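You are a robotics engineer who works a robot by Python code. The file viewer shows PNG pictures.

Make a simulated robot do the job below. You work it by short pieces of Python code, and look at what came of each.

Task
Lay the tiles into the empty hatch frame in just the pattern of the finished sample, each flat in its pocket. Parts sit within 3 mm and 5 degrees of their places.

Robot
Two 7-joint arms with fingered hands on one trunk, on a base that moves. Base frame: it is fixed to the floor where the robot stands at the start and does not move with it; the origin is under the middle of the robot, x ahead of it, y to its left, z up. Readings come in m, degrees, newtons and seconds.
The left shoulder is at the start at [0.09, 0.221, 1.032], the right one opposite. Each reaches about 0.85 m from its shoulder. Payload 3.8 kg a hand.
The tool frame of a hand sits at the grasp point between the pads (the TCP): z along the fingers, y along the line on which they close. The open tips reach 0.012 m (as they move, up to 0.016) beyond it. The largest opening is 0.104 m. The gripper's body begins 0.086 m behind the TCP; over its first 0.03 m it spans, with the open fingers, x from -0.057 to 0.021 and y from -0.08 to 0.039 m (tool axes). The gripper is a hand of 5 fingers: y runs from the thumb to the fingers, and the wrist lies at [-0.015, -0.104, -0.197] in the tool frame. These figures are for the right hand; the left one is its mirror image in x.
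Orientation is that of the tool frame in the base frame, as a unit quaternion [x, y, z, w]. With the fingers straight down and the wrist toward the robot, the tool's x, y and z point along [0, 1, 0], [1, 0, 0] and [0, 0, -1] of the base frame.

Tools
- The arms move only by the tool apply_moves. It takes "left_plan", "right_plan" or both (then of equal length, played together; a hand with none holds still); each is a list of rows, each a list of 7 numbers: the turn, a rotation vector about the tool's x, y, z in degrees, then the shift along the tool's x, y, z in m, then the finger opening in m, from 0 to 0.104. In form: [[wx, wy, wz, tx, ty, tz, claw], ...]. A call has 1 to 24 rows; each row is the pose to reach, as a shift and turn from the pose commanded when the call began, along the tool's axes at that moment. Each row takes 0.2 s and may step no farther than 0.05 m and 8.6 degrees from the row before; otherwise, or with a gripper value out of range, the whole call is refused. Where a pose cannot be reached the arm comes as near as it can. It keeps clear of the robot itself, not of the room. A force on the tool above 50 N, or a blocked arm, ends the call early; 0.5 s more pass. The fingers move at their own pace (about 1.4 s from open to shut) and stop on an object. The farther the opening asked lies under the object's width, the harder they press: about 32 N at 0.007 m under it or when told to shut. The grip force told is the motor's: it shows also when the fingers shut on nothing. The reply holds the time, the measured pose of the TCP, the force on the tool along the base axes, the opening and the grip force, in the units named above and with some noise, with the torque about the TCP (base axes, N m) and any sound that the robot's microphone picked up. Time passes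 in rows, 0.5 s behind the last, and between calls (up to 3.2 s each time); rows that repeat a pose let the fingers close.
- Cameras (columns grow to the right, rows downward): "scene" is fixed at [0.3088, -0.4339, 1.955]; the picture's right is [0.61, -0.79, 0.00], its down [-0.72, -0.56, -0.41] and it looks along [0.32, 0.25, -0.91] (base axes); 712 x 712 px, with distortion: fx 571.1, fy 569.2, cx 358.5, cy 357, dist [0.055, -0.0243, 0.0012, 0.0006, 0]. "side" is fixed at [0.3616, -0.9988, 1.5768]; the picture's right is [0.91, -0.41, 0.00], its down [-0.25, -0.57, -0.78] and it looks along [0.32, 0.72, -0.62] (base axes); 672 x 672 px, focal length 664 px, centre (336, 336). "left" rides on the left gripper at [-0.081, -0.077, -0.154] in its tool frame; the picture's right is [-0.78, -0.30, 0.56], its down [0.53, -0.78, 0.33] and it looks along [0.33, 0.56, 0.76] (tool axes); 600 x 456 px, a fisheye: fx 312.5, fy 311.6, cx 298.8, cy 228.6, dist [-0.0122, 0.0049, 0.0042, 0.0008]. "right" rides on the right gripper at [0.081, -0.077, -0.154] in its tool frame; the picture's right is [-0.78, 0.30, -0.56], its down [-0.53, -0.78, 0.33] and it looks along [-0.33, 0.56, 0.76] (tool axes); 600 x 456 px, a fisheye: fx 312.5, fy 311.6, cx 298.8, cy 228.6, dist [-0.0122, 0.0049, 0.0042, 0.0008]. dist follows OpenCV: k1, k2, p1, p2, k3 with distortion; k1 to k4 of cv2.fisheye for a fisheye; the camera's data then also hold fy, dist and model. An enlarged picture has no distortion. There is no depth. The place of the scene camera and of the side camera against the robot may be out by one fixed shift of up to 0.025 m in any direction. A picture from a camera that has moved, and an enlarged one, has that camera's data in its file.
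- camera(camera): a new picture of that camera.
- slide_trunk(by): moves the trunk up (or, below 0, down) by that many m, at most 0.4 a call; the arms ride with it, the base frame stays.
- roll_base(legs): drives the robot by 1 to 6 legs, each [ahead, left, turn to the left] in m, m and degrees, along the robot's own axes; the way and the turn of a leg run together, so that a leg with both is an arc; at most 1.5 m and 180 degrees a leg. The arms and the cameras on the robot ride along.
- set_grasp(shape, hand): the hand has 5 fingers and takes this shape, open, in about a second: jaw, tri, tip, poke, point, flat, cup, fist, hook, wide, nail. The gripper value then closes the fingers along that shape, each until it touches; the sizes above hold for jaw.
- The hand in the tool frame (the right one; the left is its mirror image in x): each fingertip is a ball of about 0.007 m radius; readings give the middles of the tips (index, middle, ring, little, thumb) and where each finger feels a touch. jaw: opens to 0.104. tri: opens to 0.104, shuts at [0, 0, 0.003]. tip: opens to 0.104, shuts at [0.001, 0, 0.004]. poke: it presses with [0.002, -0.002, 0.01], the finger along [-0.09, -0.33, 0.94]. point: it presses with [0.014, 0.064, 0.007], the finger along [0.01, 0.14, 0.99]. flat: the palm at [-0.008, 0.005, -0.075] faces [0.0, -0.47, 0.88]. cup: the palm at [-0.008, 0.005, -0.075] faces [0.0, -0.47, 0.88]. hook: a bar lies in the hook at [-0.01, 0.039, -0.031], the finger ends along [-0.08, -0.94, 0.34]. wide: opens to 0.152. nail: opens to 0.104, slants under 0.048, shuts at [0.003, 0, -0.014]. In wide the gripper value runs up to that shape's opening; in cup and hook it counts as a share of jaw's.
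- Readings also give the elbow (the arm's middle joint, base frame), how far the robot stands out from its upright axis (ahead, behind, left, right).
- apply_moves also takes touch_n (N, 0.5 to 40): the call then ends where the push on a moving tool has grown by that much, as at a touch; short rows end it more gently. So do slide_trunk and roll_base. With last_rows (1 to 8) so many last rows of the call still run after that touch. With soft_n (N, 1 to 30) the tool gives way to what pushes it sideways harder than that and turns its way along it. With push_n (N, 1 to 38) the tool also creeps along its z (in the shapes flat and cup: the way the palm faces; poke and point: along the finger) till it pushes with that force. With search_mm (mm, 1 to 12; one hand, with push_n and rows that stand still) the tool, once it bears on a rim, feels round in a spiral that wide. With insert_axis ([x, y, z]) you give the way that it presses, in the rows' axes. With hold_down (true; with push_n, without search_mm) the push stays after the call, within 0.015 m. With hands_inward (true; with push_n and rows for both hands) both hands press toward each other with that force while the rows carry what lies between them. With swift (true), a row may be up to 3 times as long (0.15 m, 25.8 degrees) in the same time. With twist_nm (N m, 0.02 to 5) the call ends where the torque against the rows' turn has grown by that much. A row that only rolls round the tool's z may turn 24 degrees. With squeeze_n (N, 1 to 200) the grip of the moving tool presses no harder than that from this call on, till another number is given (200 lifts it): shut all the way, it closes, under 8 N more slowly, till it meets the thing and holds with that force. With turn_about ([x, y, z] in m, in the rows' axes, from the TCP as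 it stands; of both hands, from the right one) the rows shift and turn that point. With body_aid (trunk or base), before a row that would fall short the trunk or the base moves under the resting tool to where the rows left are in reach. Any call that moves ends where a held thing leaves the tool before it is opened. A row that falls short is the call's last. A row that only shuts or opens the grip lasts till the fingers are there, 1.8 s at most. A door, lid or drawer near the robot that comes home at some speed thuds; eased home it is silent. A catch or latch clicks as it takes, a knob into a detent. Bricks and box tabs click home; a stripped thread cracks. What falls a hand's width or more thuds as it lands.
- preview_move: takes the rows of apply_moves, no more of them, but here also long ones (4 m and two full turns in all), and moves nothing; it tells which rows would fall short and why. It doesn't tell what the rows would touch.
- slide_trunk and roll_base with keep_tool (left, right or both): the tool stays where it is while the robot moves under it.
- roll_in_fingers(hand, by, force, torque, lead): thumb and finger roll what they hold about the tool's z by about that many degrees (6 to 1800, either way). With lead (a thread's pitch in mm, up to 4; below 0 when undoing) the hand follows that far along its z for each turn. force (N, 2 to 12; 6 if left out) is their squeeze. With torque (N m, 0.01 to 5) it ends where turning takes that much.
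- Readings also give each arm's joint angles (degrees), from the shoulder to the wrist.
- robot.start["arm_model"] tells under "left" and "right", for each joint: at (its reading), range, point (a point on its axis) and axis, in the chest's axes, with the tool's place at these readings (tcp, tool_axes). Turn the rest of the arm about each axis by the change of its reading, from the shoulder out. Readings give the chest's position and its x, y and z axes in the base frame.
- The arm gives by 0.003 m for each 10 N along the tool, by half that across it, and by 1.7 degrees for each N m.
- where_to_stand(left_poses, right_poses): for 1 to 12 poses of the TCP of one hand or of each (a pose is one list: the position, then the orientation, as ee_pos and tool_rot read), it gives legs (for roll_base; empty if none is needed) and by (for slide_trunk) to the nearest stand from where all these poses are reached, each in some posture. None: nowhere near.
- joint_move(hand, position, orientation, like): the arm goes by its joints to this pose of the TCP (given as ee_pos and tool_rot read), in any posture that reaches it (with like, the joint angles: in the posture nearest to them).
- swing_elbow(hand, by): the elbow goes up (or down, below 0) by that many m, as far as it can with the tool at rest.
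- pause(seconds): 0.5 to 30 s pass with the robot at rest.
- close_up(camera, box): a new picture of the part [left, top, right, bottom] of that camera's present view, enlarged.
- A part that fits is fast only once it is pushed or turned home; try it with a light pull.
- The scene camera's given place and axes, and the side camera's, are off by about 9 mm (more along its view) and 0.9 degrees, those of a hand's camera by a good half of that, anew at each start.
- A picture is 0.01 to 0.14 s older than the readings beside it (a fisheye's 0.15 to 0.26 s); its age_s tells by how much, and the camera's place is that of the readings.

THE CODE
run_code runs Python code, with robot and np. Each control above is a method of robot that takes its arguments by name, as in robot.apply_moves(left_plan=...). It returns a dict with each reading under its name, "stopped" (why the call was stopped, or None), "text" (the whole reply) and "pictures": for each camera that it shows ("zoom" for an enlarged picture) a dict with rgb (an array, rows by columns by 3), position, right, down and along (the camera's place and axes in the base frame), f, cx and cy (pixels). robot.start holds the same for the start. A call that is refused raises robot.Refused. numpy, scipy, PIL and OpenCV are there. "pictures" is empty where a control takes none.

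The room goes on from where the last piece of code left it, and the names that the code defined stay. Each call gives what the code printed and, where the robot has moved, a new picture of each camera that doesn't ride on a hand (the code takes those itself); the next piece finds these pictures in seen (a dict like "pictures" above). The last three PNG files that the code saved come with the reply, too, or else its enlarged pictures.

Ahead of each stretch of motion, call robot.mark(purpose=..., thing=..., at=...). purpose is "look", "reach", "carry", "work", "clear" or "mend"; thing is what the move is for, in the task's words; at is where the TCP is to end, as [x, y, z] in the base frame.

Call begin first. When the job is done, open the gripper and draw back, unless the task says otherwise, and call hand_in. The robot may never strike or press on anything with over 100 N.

Request:
begin()

```text
The code runs in /workdir/runs/start0.
t: 0.0
left_ee_pos: [0.4735, 0.1751, 1.1249]
left_tool_rot: [0.707, 0.707, 0.0, 0.0]
left_force: [0.5, 0.0, 0.3]
left_wrist_torque: [0.02, -0.01, 0.05]
left_grip_width: 0.1036
left_grip_force: 0.0
left_shape: jaw
left_fingertips: [[-0.0061, 0.0582, 0.002], [0.0111, 0.0587, 0.004], [0.0277, 0.0592, -0.0004], [0.044, 0.0572, -0.0195], [-0.0001, -0.0587, 0.0025]]
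left_joint angles: [119.5, 47.1, -50.6, 110.3, 81.3, -115.2, 55.7]
left_elbow: [0.295, 0.4199, 1.0984]
right_ee_pos: [0.3992, -0.2728, 1.1022]
right_tool_rot: [0.707, 0.707, 0.0, 0.0]
right_force: [-0.3, 0.6, 0.4]
right_wrist_torque: [0.01, -0.02, -0.01]
right_grip_width: 0.1035
right_grip_force: 0.1
right_shape: jaw
right_fingertips: [[0.0063, 0.058, 0.0025], [-0.0106, 0.0592, 0.0045], [-0.0285, 0.0588, -0.0005], [-0.043, 0.0566, -0.0191], [-0.0005, -0.0587, 0.0021]]
right_joint angles: [105.7, 70.0, -31.7, 124.5, 92.4, -115.2, 48.8]
right_elbow: [0.2073, -0.4905, 1.0545]
trunk travel left (down, up): [-0.125, 0.331]
robot x, y, heading: [-0.0025, 0.004, 0.3]
stands out: [0.549, 0.316, 0.498, 0.567]
chest position: [0.0528, 0.0002, 1.0431]
chest axes: [[0.9593, 0.0, -0.2825], [0.0, 1.0, 0.0], [0.2825, 0.0, 0.9593]]
at 0 s; pictures: scene, side
```

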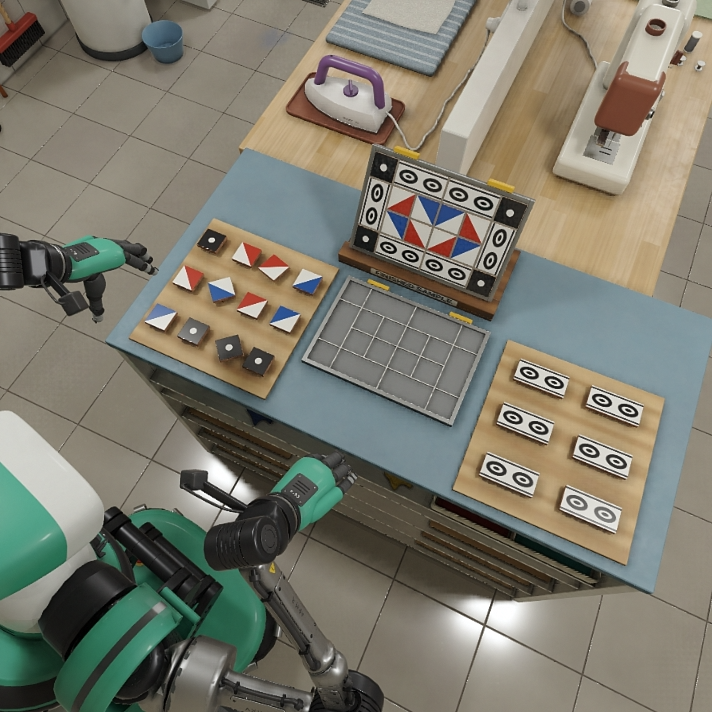

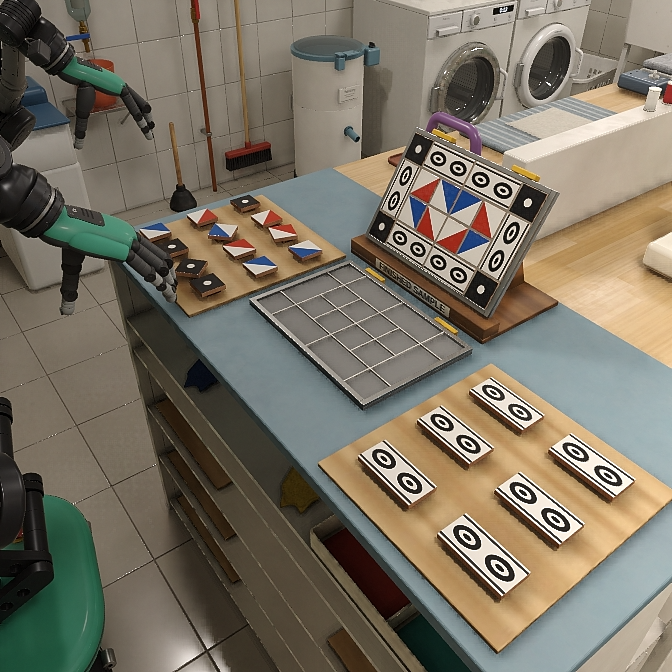

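```python
import json, numpy as np
from PIL import Image
print(robot.start.keys())
for k,v in robot.start['pictures'].items():
    print(k, {kk:vv for kk,vv in v.items() if kk!='rgb'})
print(robot.start['arm_model'])
Z={}
def zoom(name,cam,box):
    r=robot.close_up(camera=cam,box=box)
    p=r['pictures']['zoom']; Z[name]=p
    Image.fromarray(p['rgb']).save(name+'.png')
    return p
p=zoom('s_sample','scene',[335,135,545,345]); print({kk:vv for kk,vv in p.items() if kk!='rgb'},p['rgb'].shape)
zoom('s_frame','scene',[295,250,495,450])
zoom('s_tray','scene',[125,200,345,420])
```

```text
dict_keys(['stopped', 'text', 't', 'left_ee_pos', 'left_tool_rot', 'left_force', 'left_wrist_torque', 'left_grip_width', 'left_grip_force', 'left_shape', 'left_fingertips', 'left_joint angles', 'left_elbow', 'right_ee_pos', 'right_tool_rot', 'right_force', 'right_wrist_torque', 'right_grip_width', 'right_grip_force', 'right_shape', 'right_fingertips', 'right_joint angles', 'right_elbow', 'trunk travel left (down, up)', 'robot x, y, heading', 'stands out', 'chest position', 'chest axes', 'pictures', 'arm_model'])
scene {'position': array([ 0.3088, -0.4339,  1.955 ]), 'right': array([ 0.6133, -0.7899,  0.    ]), 'down': array([-0.7209, -0.5597, -0.4088]), 'along': array([ 0.3229,  0.2507, -0.9126]), 'f': 571.1, 'cx': 358.5, 'cy': 357.0, 'fy': 569.2, 'dist': array([ 0.055 , -0.0243,  0.0012,  0.0006,  0.    ]), 'model': 'radial', 'age_s': 0.038}
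right {'position': array([ 0.3213, -0.1905,  1.2559]), 'right': array([ 0.2972, -0.7753,  0.5573]), 'down': array([-0.7763, -0.5359, -0.3317]), 'along': array([ 0.5558, -0.3341, -0.7612]), 'f': 312.5, 'cx': 298.8, 'cy': 228.6, 'fy': 311.6, 'dist': array([-0.0122,  0.0049,  0.0042,  0.0008]), 'model': 'fisheye', 'age_s': 0.192}
left {'position': array([0.3974, 0.0939, 1.2779]), 'right': array([-0.2946, -0.7776, -0.5555]), 'down': array([-0.7776,  0.5329, -0.3336]), 'along': array([ 0.5555,  0.3337, -0.7617]), 'f': 312.5, 'cx': 298.8, 'cy': 228.6, 'fy': 311.6, 'dist': array([-0.0122,  0.0049,  0.0042,  0.0008]), 'model': 'fisheye', 'age_s': 0.206}
side {'position': array([ 0.3616, -0.9988,  1.5768]), 'right': array([ 0.9122, -0.4098,  0.    ]), 'down': array([-0.2541, -0.5655, -0.7846]), 'along': array([ 0.3216,  0.7157, -0.62  ]), 'f': 664.2, 'cx': 336.0, 'cy': 336.0, 'age_s': 0.029}
{'left': {'at': [119.48, 47.09, -50.6, 110.3, 81.28, -115.17, 55.7], 'range': [[-66.0, 170.0], [-23.0, 147.0], [-147.0, 147.0], [2.0, 144.0], [-164.0, 164.0], [-115.0, 115.0], [-172.0, 172.0]], 'point': [[0.0396, 0.1521, 0.0002], [0.0396, 0.2211, 0.0002], [0.0916, 0.2853, 0.0296], [0.218, 0.4194, 0.1227], [0.2324, 0.3559, 0.2101], [0.2242, 0.1891, 0.358], [0.2684, 0.1892, 0.3252]], 'axis': [[0.0, -1.0, 0.0], [-0.4924, 0.0, 0.8703], [-0.5926, -0.7324, -0.3353], [0.7851, -0.4322, -0.4437], [0.0368, 0.7476, -0.6631], [-0.4922, -0.564, -0.6631], [-0.8028, -0.0005, 0.5962]], 'slides': [False, False, False, False, False, False, False], 'tcp': [0.3801, 0.1742, 0.1983], 'tool_axes': [[-0.0007, 1.0, -0.0002], [0.9593, 0.0007, 0.2823], [0.2823, 0.0, -0.9593]]}, 'right': {'at': [105.72, 69.96, -31.68, 124.55, 92.44, -115.17, 48.8], 'range': [[-66.0, 170.0], [-23.0, 147.0], [-147.0, 147.0], [2.0, 144.0],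 [-164.0, 164.0], [-115.0, 115.0], [-172.0, 172.0]], 'point': [[0.0396, -0.1521, 0.0002], [0.0396, -0.2211, 0.0002], [0.0685, -0.3034, 0.0083], [0.1432, -0.4901, 0.0555], [0.1568, -0.4385, 0.1506], [0.1599, -0.2866, 0.3139], [0.2041, -0.2866, 0.2811]], 'axis': [[0.0, -1.0, 0.0], [0.2712, 0.0, -0.9625], [0.3299, -0.9394, 0.093], [-0.9119, -0.2916, 0.2887], [0.014, 0.681, 0.7321], [0.4485, -0.6587, 0.6041], [0.8029, 0.0, -0.5961]], 'slides': [False, False, False, False, False, False, False], 'tcp': [0.3158, -0.2716, 0.1542], 'tool_axes': [[0.0, 1.0, 0.0], [0.9593, 0.0, 0.2824], [0.2824, 0.0, -0.9593]]}}
{'position': array([ 0.3088, -0.4339,  1.955 ]), 'right': array([ 0.6133, -0.7899,  0.    ]), 'down': array([-0.7209, -0.5597, -0.4088]), 'along': array([ 0.3229,  0.2507, -0.9126]), 'f': 1942.4, 'cx': 80.6, 'cy': 752.7, 'age_s': 0.038} (712, 712, 3)
at 0 s; pictures: s_sample.png, s_frame.png, s_tray.png
```

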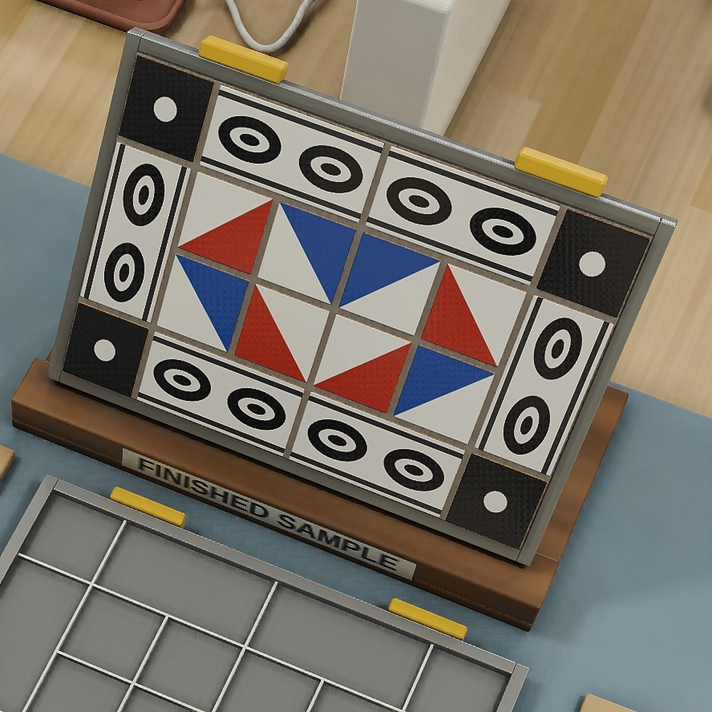

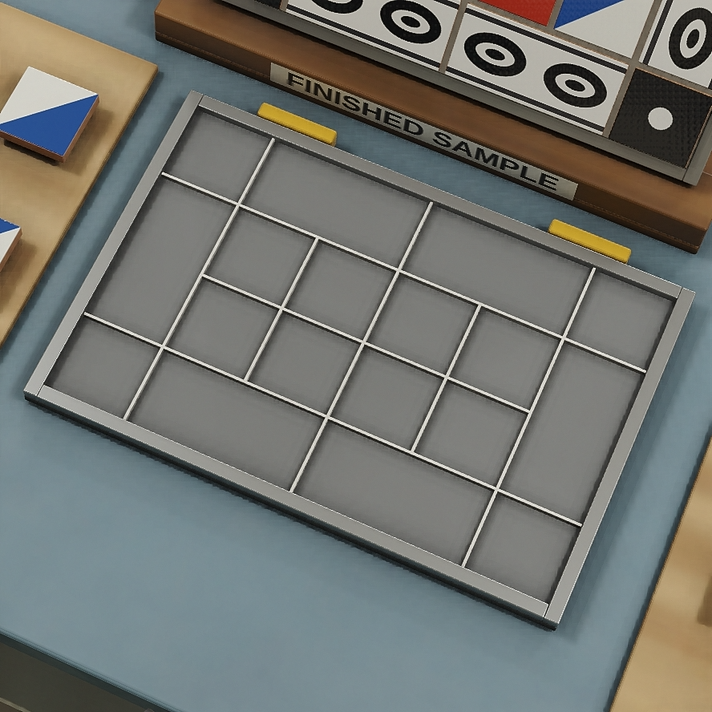

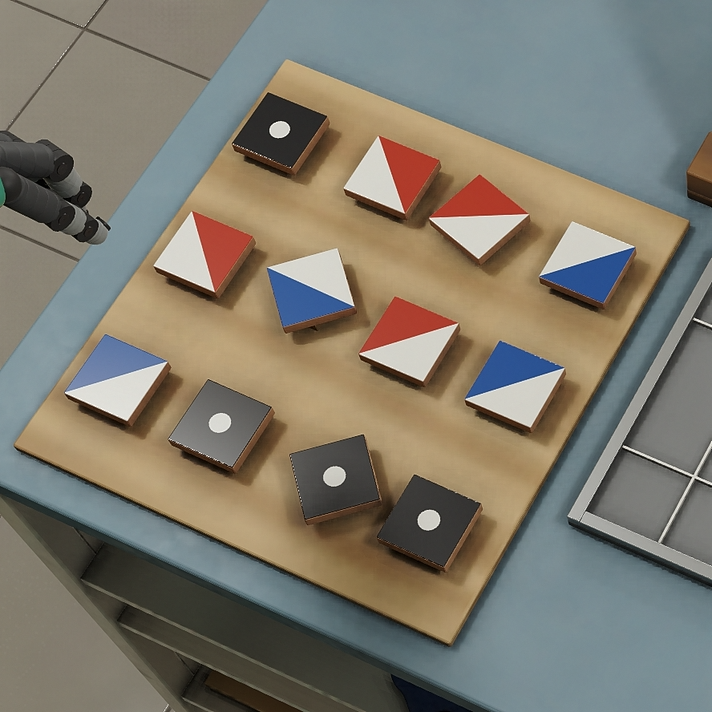

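```python
zoom('s_long','scene',[445,330,685,570])
zoom('d_frame','side',[240,215,480,455])
zoom('d_tray','side',[120,150,350,380])
zoom('d_long','side',[310,330,672,672])
zoom('d_sample','side',[350,115,570,335])
from PIL import Image
for n in ['d_frame','d_tray','d_long']:
    Image.fromarray(Z[n]['rgb']).save(n+'.png')
```

```text
at 0 s; pictures: d_frame.png, d_tray.png, d_long.png
```

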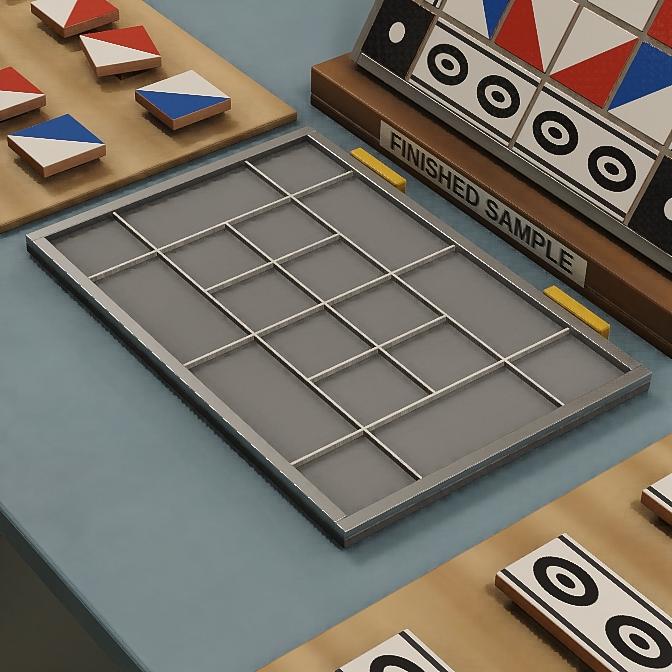

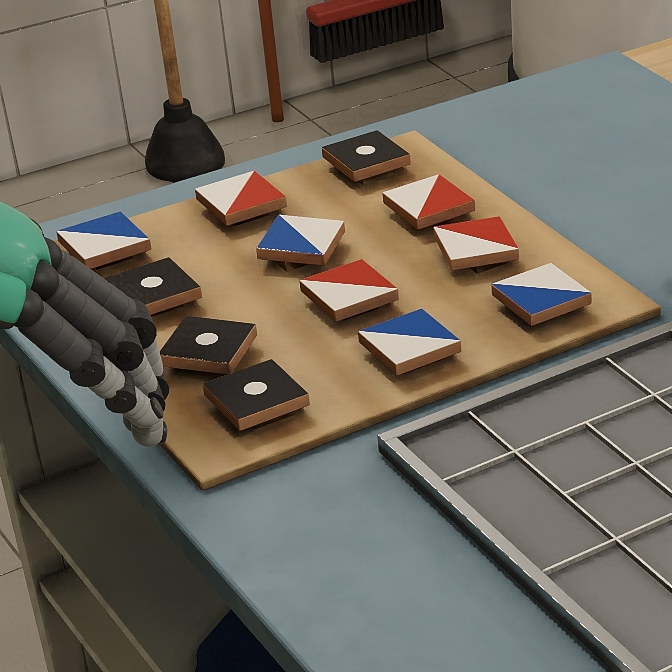

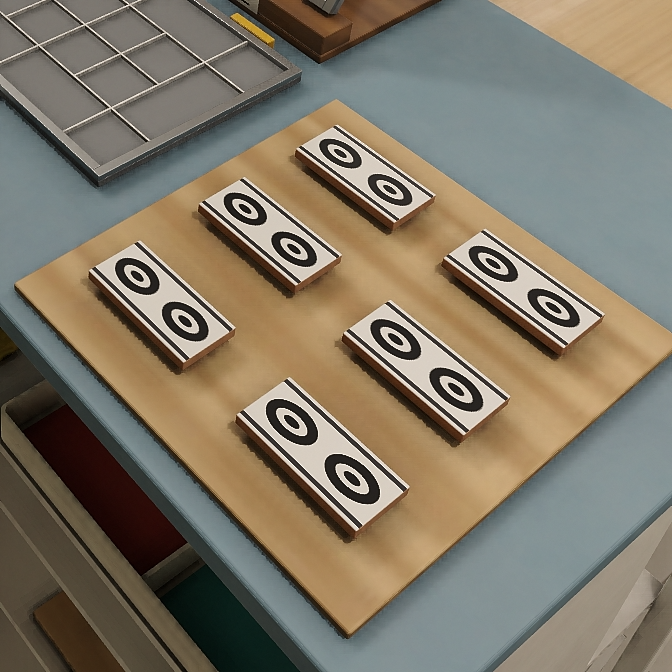

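```python
for c in ['left','right']:
    r=robot.camera(camera=c); p=r['pictures'][c]; Z[c+'0']=p
    Image.fromarray(p['rgb']).resize((1200,912),Image.LANCZOS).save(c+'0.png')
Image.fromarray(Z['s_long']['rgb']).save('s_long.png')
```

```text
at 0 s; pictures: left0.png, right0.png, s_long.png
```

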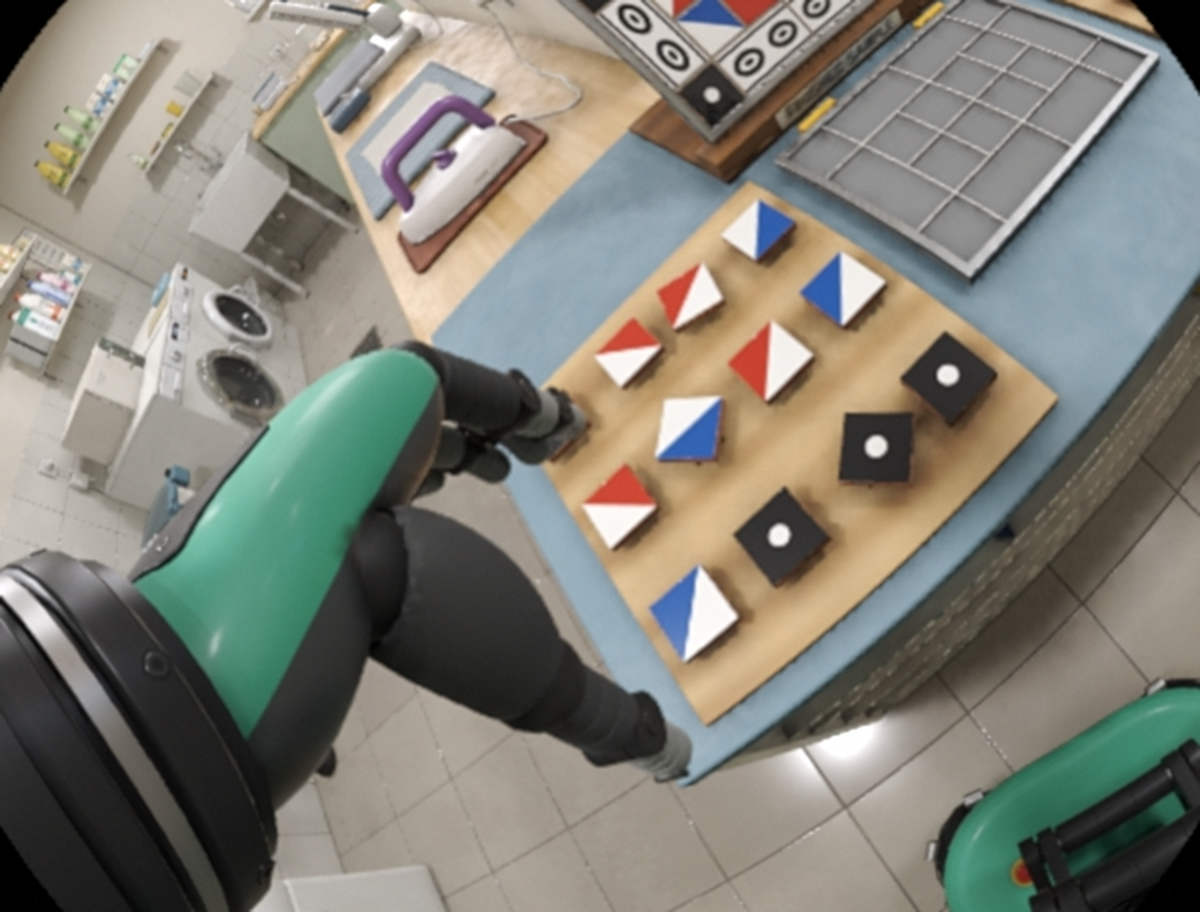

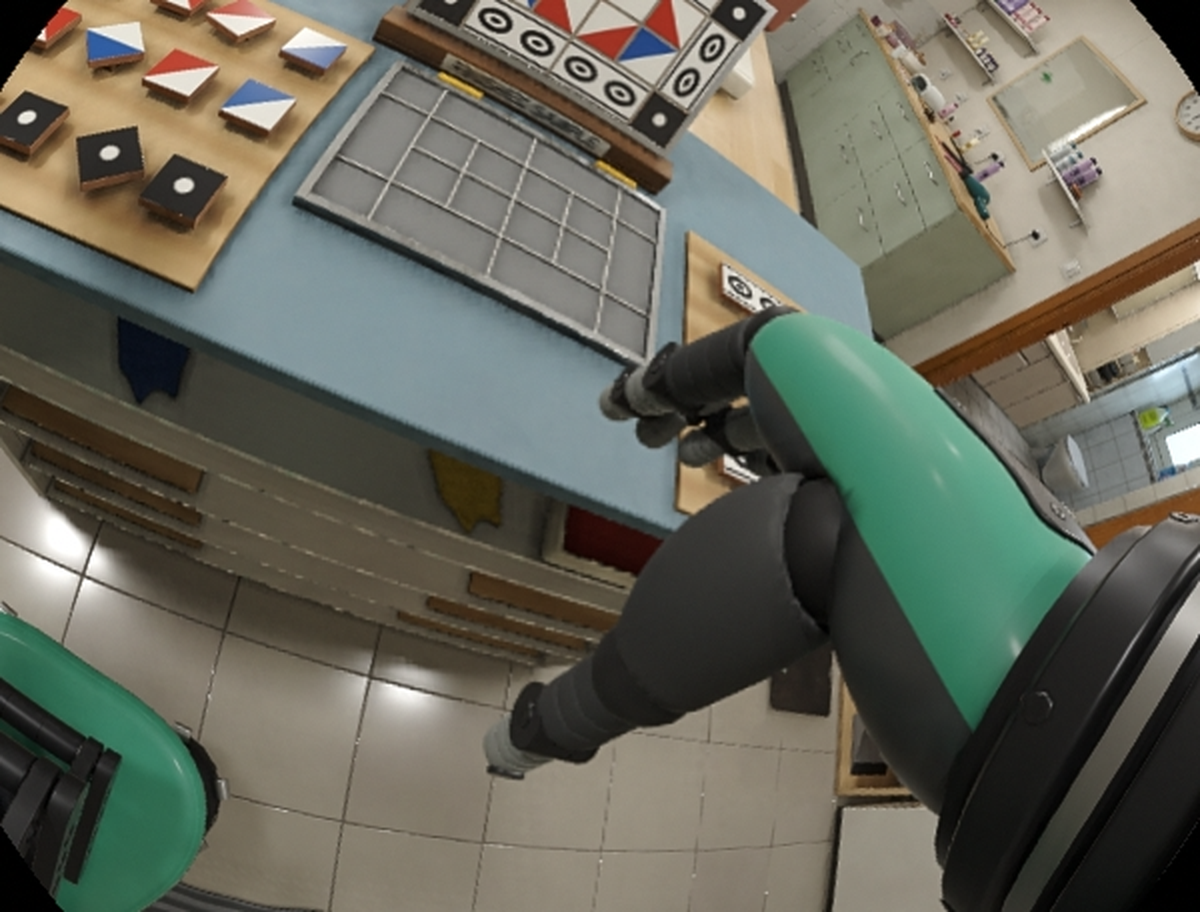

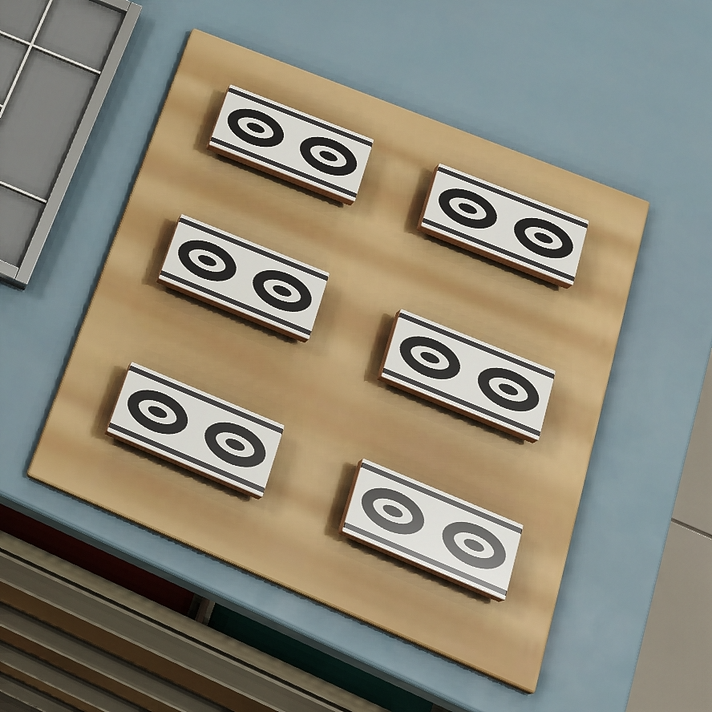

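```python
import cv2
from scipy.spatial.transform import Rotation as Rot
from scipy.optimize import least_squares
def camR(p): return np.stack([p['right'],p['down'],p['along']],1).astype(float)
def orth(R):
    u,s,vt=np.linalg.svd(R); return u@vt
def proj(p,X):
    X=np.atleast_2d(np.asarray(X,float)); Xc=(X-np.asarray(p['position']))@orth(camR(p))
    fx=p['f']; fy=p.get('fy',fx); m=p.get('model')
    if m=='fisheye':
        r=np.hypot(Xc[:,0],Xc[:,1]); th=np.arctan2(r,Xc[:,2]); k=p['dist']
        td=th*(1+k[0]*th**2+k[1]*th**4+k[2]*th**6+k[3]*th**8)
        x=Xc[:,0]/np.maximum(r,1e-12)*td; y=Xc[:,1]/np.maximum(r,1e-12)*td
    else:
        x=Xc[:,0]/Xc[:,2]; y=Xc[:,1]/Xc[:,2]
        if m=='radial':
            k1,k2,p1,p2,k3=p['dist']; r2=x*x+y*y; d=1+k1*r2+k2*r2**2+k3*r2**3
            x,y=x*d+2*p1*x*y+p2*(r2+2*x*x), y*d+p1*(r2+2*y*y)+2*p2*x*y
    return np.stack([fx*x+p['cx'],fy*y+p['cy']],1)
def ray(p,uv):
    uv=np.atleast_2d(np.asarray(uv,float)); fx=p['f']; fy=p.get('fy',fx); m=p.get('model')
    x=(uv[:,0]-p['cx'])/fx; y=(uv[:,1]-p['cy'])/fy
    if m=='fisheye':
        td=np.hypot(x,y); th=td.copy(); k=p['dist']
        for _ in range(30): th=td/(1+k[0]*th**2+k[1]*th**4+k[2]*th**6+k[3]*th**8)
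        d=np.stack([x/np.maximum(td,1e-12)*np.sin(th),y/np.maximum(td,1e-12)*np.sin(th),np.cos(th)],1)
    else:
        if m=='radial':
            u=cv2.undistortPoints(uv.reshape(-1,1,2),np.array([[fx,0,p['cx']],[0,fy,p['cy']],[0,0,1]]),np.array(p['dist'])).reshape(-1,2); x,y=u[:,0],u[:,1]
        d=np.stack([x,y,np.ones_like(x)],1); d/=np.linalg.norm(d,axis=1)[:,None]
    return d@orth(camR(p)).T
def onz(p,uv,z):
    d=ray(p,uv); o=np.asarray(p['position']); return o+d*((z-o[2])/d[:,2])[:,None]
def tri(obs):
    A=np.zeros((3,3));b=np.zeros(3)
    for p,uv in obs:
        d=ray(p,uv)[0]; M=np.eye(3)-np.outer(d,d); A+=M; b+=M@np.asarray(p['position'])
    X=np.linalg.solve(A,b)
    return X,[float(np.linalg.norm(np.cross(ray(p,uv)[0],X-p['position']))) for p,uv in obs]
np.set_printoptions(precision=4,suppress=True,linewidth=170)
G={'11':((238,205),(290,196),(855,165),(427,122)), # far-left inner crossing
 '15':((563,338),(505,361),(1028,50),(613,243)),
 '31':((164,346),(159,251),(915,205),(392,183)),
 '35':((497,490),(363,430),(1090,72),(604,297)),
 '23':((364,343),(325,303),None,(514,201))}
for k,(a,b,c,d) in G.items():
    print(k,tri([(Z['s_frame'],a),(Z['d_frame'],b)]), tri([(Z['s_frame'],a),(Z['right0'],np.array(d)/2)]))
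T={'k1':((280,130),(366,150),None,None),'k2':((220,423),(152,282),(779,536),(26,118)),'k3':((334,476),(207,339),(875,446),(109,153)),'k4':((428,520),(255,388),(947,375),(184,186))}
for k,(a,b,c,d) in T.items():
    print(k,tri([(Z['s_tray'],a),(Z['d_tray'],b)]))
    if c: print('    hand',tri([(Z['left0'],np.array(c)/2),(Z['right0'],np.array(d)/2)]))
```

```text
11 (array([ 0.7858, -0.0767,  0.8914]), [0.005353405548832716, 0.00535340554883266]) (array([ 0.7756, -0.0774,  0.9025]), [0.0025423597893773323, 0.0025423597893772664])
15 (array([ 0.8334, -0.2787,  0.886 ]), [0.00429135111006728, 0.004291351110067468]) (array([ 0.8276, -0.2826,  0.8817]), [0.0056563912144973905, 0.005656391214497619])
31 (array([ 0.6849, -0.0998,  0.8923]), [0.004711128522352777, 0.004711128522353]) (array([ 0.6732, -0.1025,  0.9135]), [0.003644776335534762, 0.0036447763355347937])
35 (array([ 0.7293, -0.3025,  0.889 ]), [0.0031148526144207985, 0.0031148526144209317]) (array([ 0.7235, -0.3002,  0.9011]), [0.0038739074766148077, 0.003873907476615137])
23 (array([ 0.7579, -0.1899,  0.8908]), [0.004592726097028357, 0.004592726097028279]) (array([ 0.7482, -0.1885,  0.9064]), [0.004664384428380703, 0.004664384428380597])
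k1 (array([0.7129, 0.2824, 0.9088]), [0.007989460590663551, 0.007989460590663593])
k2 (array([0.5242, 0.1549, 0.9115]), [0.006113207404582657, 0.006113207404582527])
    hand (array([0.5301, 0.1568, 0.9196]), [0.0017306810837644895, 0.0017306810837646022])
k3 (array([0.5409, 0.0733, 0.9099]), [0.005384563402859348, 0.005384563402859445])
    hand (array([0.5476, 0.0776, 0.9176]), [0.0015660419747463698, 0.0015660419747464353])
k4 (array([0.5543, 0.0069, 0.9093]), [0.004966321175924828, 0.004966321175924539])
    hand (array([0.5619, 0.0132, 0.9151]), [0.0010246817923543065, 0.001024681792354449])
at 0 s; pictures: none, as the robot has not moved
```

```python
zoom('z1','side',[305,335,417,425])
zoom('z2','side',[230,215,342,305])
zoom('z3','side',[430,500,542,612])
```

```text
at 0 s; pictures: z1.png, z2.png, z3.png
```

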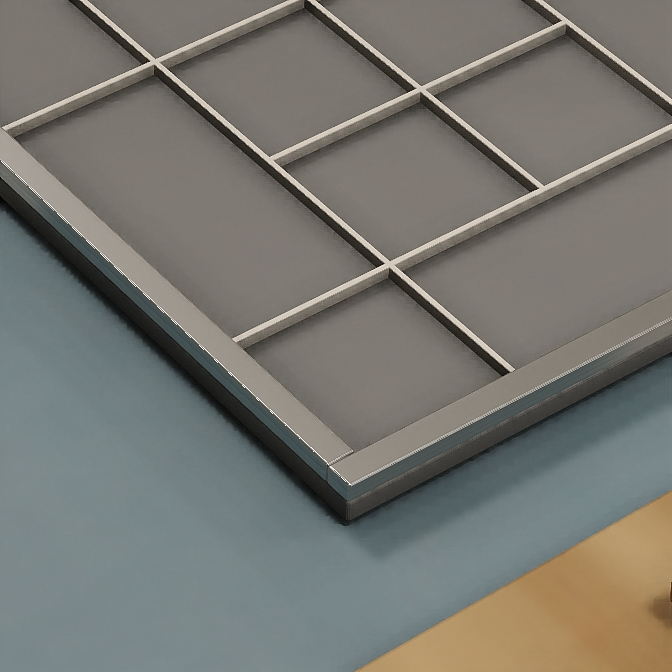

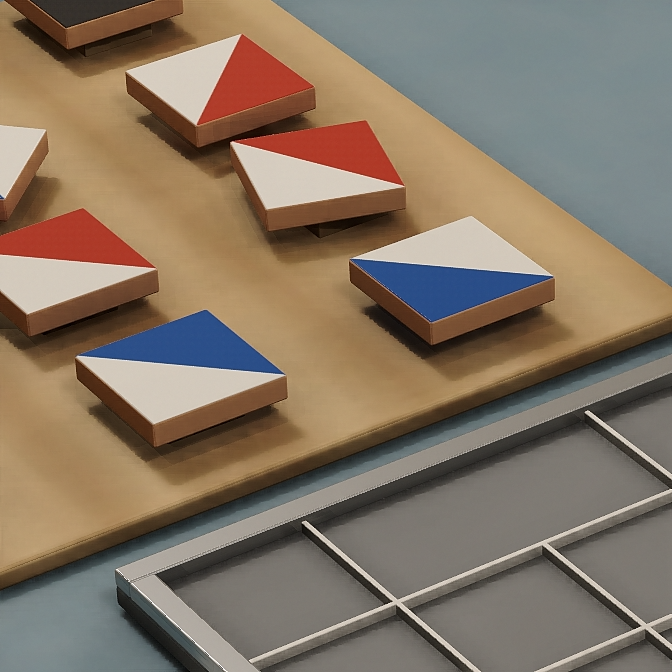

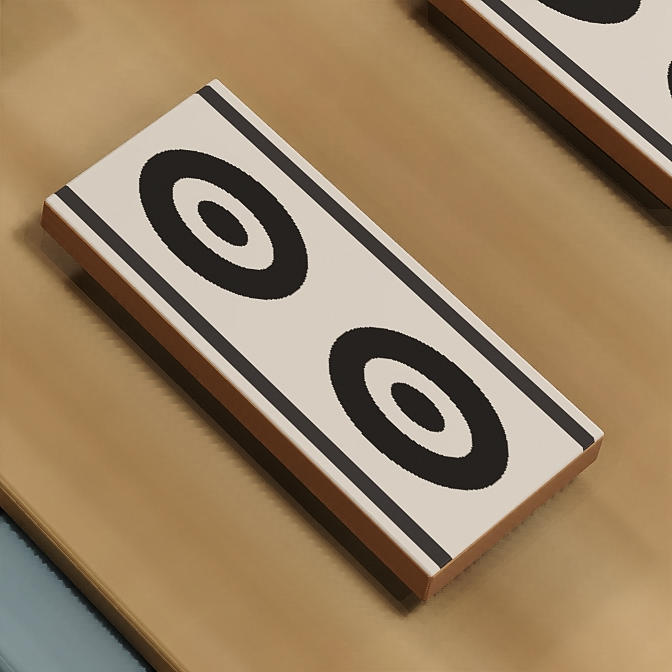

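```python
import time, os
print(os.cpu_count())
S0={k:v for k,v in robot.start['pictures'].items()}
def cu(cam,box):
    r=robot.close_up(camera=cam,box=[int(round(b)) for b in box]); p=r['pictures']['zoom']; p['cam']=cam; return p
def cu_at(cam,base,X,size):
    uv=proj(base,X)[0]; W=base['rgb'].shape[1];H=base['rgb'].shape[0]
    l=np.clip(uv[0]-size/2,0,W-size); t=np.clip(uv[1]-size/2,0,H-size)
    return cu(cam,[l,t,l+size,t+size])
def save(name,p,scale=1):
    a=p['rgb'] if isinstance(p,dict) else p
    im=Image.fromarray(np.ascontiguousarray(a).astype(np.uint8))
    if scale!=1: im=im.resize((int(im.width*scale),int(im.height*scale)),Image.LANCZOS)
    im.save(name+'.png')
t0=time.time()
a=cu('right',[225,320,325,420]); b=cu('right',[280,150,400,270])
print(time.time()-t0,{k:v for k,v in a.items() if k!='rgb'},a['rgb'].shape)
save('a',np.hstack([a['rgb'],b['rgb']]))
a=cu('side',[40,240,190,330]); save('b',a)
a=cu('side',[60,80,170,170]); save('c',a)
```

```text
2
3.8512275218963623 {'position': array([ 0.3213, -0.1905,  1.2559]), 'right': array([ 0.2972, -0.7753,  0.5573]), 'down': array([-0.7763, -0.5359, -0.3317]), 'along': array([ 0.5558, -0.3341, -0.7612]), 'f': 1419.6, 'cx': 428.9, 'cy': -430.2, 'age_s': 0.192, 'cam': 'right'} (600, 600, 3)
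at 0 s; pictures: a.png, b.png, c.png
```

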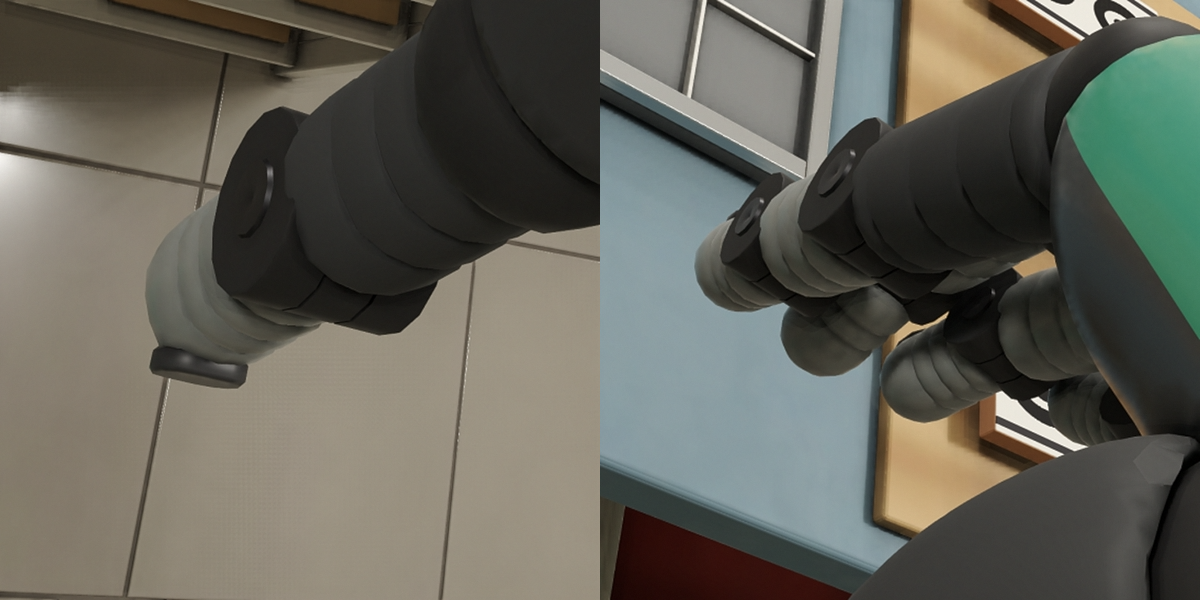

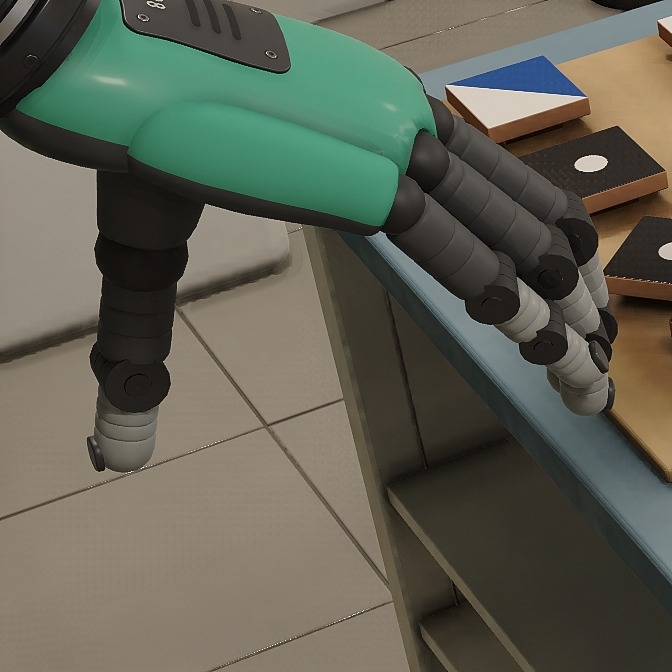

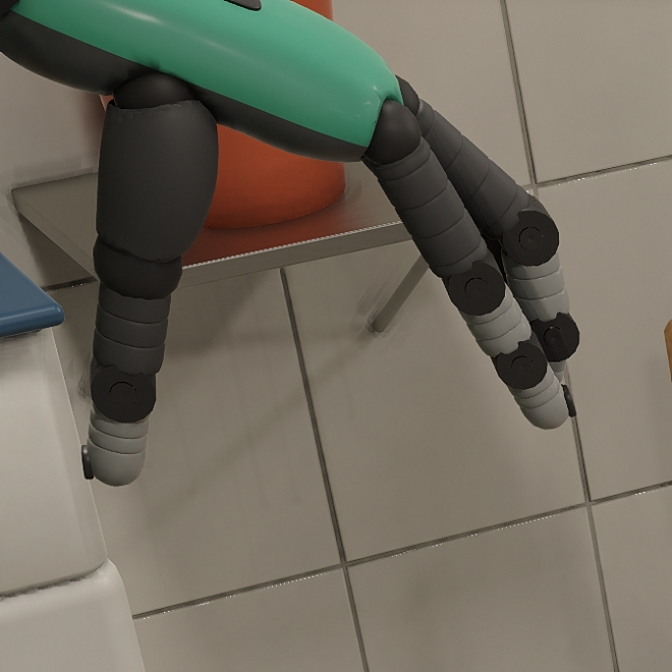

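```python
# rough tiles from the scene enlargements: corners in picture order; colour corner first for the triangle tiles
rough={
'k1':[(268,93),(328,115),(293,168),(233,144)],
'rA':[(440,160),(404,210),(344,187),(381,136)],
'rB':[(480,175),(529,215),(480,260),(431,219)],
'bA':[(602,305),(540,277),(575,222),(636,248)],
'rC':[(255,237),(215,292),(154,265),(194,211)],
'bB':[(285,327),(267,269),(338,249),(355,307)],
'rD':[(395,297),(459,323),(423,379),(360,350)],
'bC':[(500,341),(564,368),(531,426),(466,398)],
'bD':[(106,335),(170,363),(128,421),(65,391)],
'k2':[(208,379),(273,407),(233,467),(169,438)],
'k3':[(289,453),(364,433),(380,498),(305,520)],
'k4':[(414,474),(481,503),(445,567),(377,537)]}
roughL={
'L1':[(231,85),(374,141),(355,200),(210,144)],
'L2':[(440,164),(589,221),(573,285),(421,225)],
'L3':[(181,214),(329,274),(309,339),(159,277)],
'L4':[(400,310),(556,371),(539,440),(382,374)],
'L5':[(131,362),(285,427),(263,496),(108,429)],
'L6':[(362,459),(524,525),(506,600),(342,530)]}
tiles={}
for nm,src,D in [('s','s_tray',rough),('l','s_long',roughL)]:
    for k,c in D.items():
        P=onz(Z[src],c,0.909); C=P.mean(0)
        e=[np.linalg.norm(P[i]-P[(i+1)%4]) for i in range(4)]
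        d=(P[0]-P[1])+(P[3]-P[2]); yaw=np.arctan2(d[1],d[0])
        tiles[k]=dict(C=C,yaw=yaw,long=nm=='l')
        print(k,C,np.round(np.degrees(yaw),1),np.array(e))
PZ={}
t0=time.time()
for k,t in tiles.items():
    PZ[('scene',k)]=cu_at('scene',S0['scene'],t['C'],119)
    PZ[('side',k)]=cu_at('side',S0['side'],t['C']-[0.0,0,0],112)
print(time.time()-t0)
```

```text
k1 [0.7047 0.2816 0.909 ] 104.0 [0.0469 0.0476 0.0471 0.0465]
rA [0.7254 0.1975 0.909 ] 10.1 [0.0453 0.0456 0.0466 0.046 ]
rB [0.7354 0.1275 0.909 ] 85.2 [0.0471 0.0465 0.0471 0.0465]
bA [0.7524 0.0476 0.909 ] -78.8 [0.0466 0.0476 0.0459 0.0483]
rC [0.6036 0.254  0.909 ] 10.9 [0.0474 0.0474 0.0471 0.0476]
bB [0.6264 0.1788 0.909 ] -122.5 [0.0467 0.0479 0.0468 0.0466]
rD [0.6383 0.1032 0.909 ] 102.3 [0.0473 0.0459 0.0472 0.044 ]
bC [0.6549 0.027  0.909 ] 102.7 [0.0466 0.0458 0.0469 0.0458]
bD [0.5017 0.2311 0.909 ] 102.1 [0.0487 0.0468 0.0482 0.0457]
k2 [0.5191 0.1558 0.909 ] 102.8 [0.0482 0.047  0.0473 0.0464]
k3 [0.536  0.0734 0.909 ] 145.5 [0.0481 0.0472 0.0476 0.0483]
k4 [0.5498 0.0063 0.909 ] 103.0 [0.0475 0.0471 0.0476 0.0471]
L1 [ 0.8642 -0.4579  0.909 ] 103.9 [0.0987 0.0455 0.0984 0.0467]
L2 [ 0.8996 -0.5961  0.909 ] 103.9 [0.0984 0.0471 0.0991 0.0466]
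L3 [ 0.7652 -0.4806  0.909 ] 103.6 [0.0992 0.0465 0.0992 0.0465]
L4 [ 0.7964 -0.6246  0.909 ] 103.9 [0.0995 0.0471 0.0992 0.0449]
L5 [ 0.6627 -0.5083  0.909 ] 103.6 [0.1    0.046  0.0993 0.0458]
L6 [ 0.6984 -0.6527  0.909 ] 104.2 [0.0999 0.0474 0.0999 0.0463]
39.052154302597046
at 0 s; pictures: 052_zoom.png, 053_zoom.png, 054_zoom.png
```

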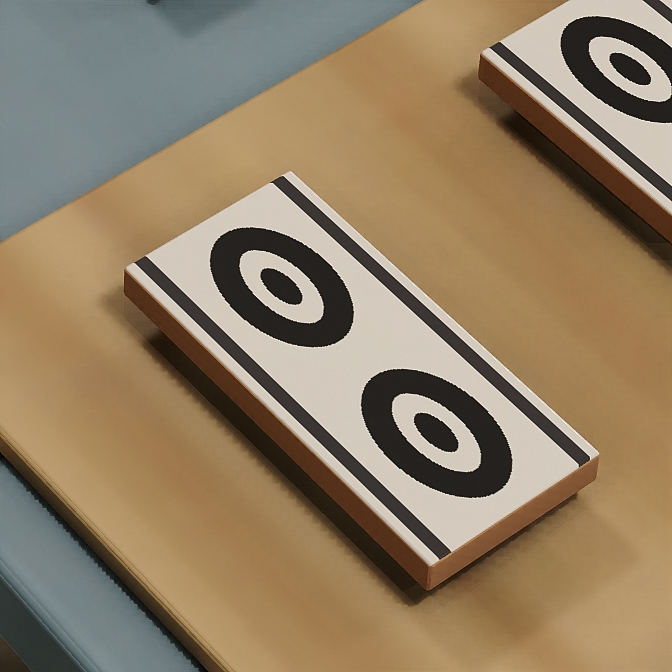

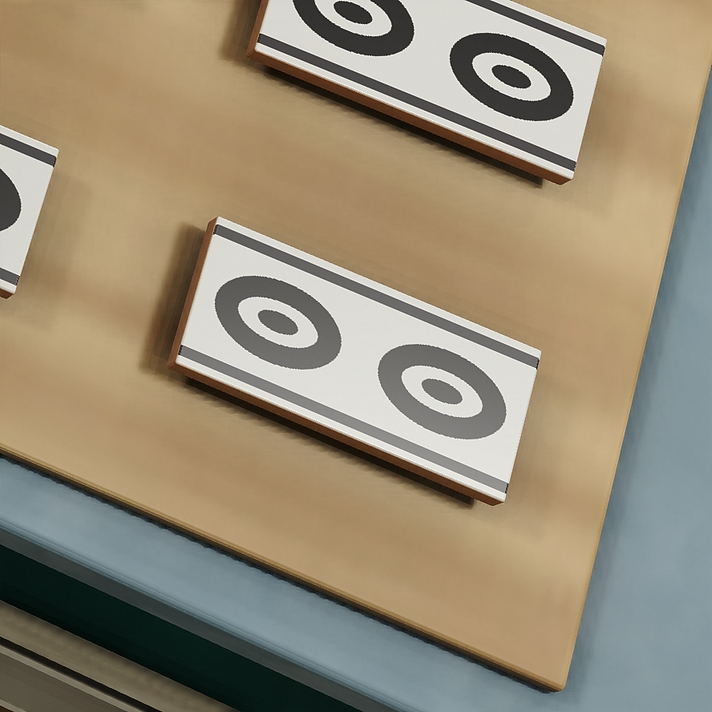

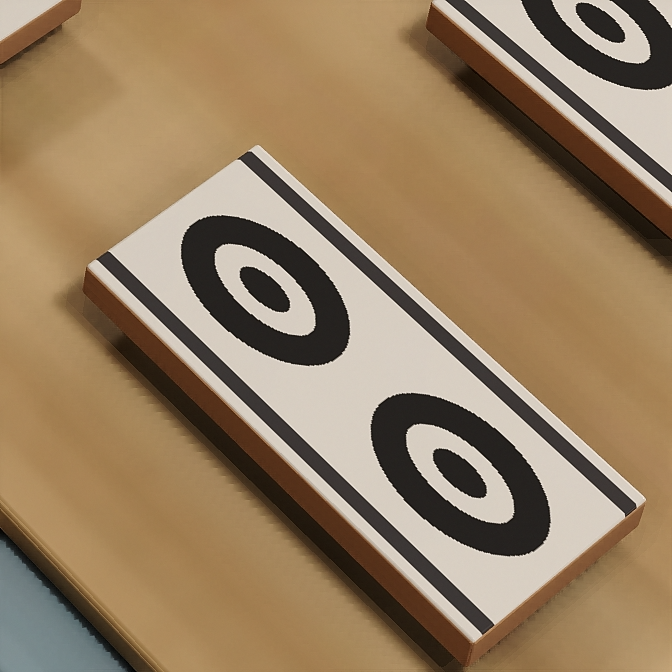

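```python
Fc=np.array([0.7579,-0.1899,0.891]); Fyaw=np.radians(13.0)
def fr2w(u,v,z=0,C=None,yaw=None):
    C=Fc if C is None else C; yaw=Fyaw if yaw is None else yaw
    ev=np.array([np.cos(yaw),np.sin(yaw),0]); eu=np.array([np.sin(yaw),-np.cos(yaw),0])
    return C+np.multiply.outer(u,eu)+np.multiply.outer(v,ev)+np.multiply.outer(z,[0,0,1.])
for i,(u,v) in enumerate([(-.095,.05),(0,.05),(.095,.05),(-.095,-.05),(0,-.05),(.095,-.05)]):
    X=fr2w(u,v)
    PZ[('scene','F%d'%i)]=cu_at('scene',S0['scene'],X,119)
    PZ[('side','F%d'%i)]=cu_at('side',S0['side'],X,130)
    PZ[('right','F%d'%i)]=cu_at('right',Z['right0'],X,120)
    PZ[('left','F%d'%i)]=cu_at('left',Z['left0'],X,110)
for k in rough:
    if k!='k1': PZ[('left',k)]=cu_at('left',Z['left0'],tiles[k]['C']+[0.006,0.004,0.006],100)
    if k in ('k2','k3','k4','bA','bB','bC','rD'): PZ[('right',k)]=cu_at('right',Z['right0'],tiles[k]['C']+[0.006,0.004,0.006],100)
def sheet(ims,n,size=330):
    ims=[np.array(Image.fromarray(np.ascontiguousarray(a['rgb'] if isinstance(a,dict) else a).astype(np.uint8)).resize((size,size),Image.LANCZOS)) for a in ims]
    while len(ims)%n: ims.append(np.zeros_like(ims[0]))
    return np.vstack([np.hstack(ims[i:i+n]) for i in range(0,len(ims),n)])
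save('a',sheet([v for k,v in PZ.items() if k[0]=='left'],5,260))
save('b',sheet([v for k,v in PZ.items() if k[0]=='right'],5,260))
```

```text
at 0 s; pictures: a.png, b.png
```

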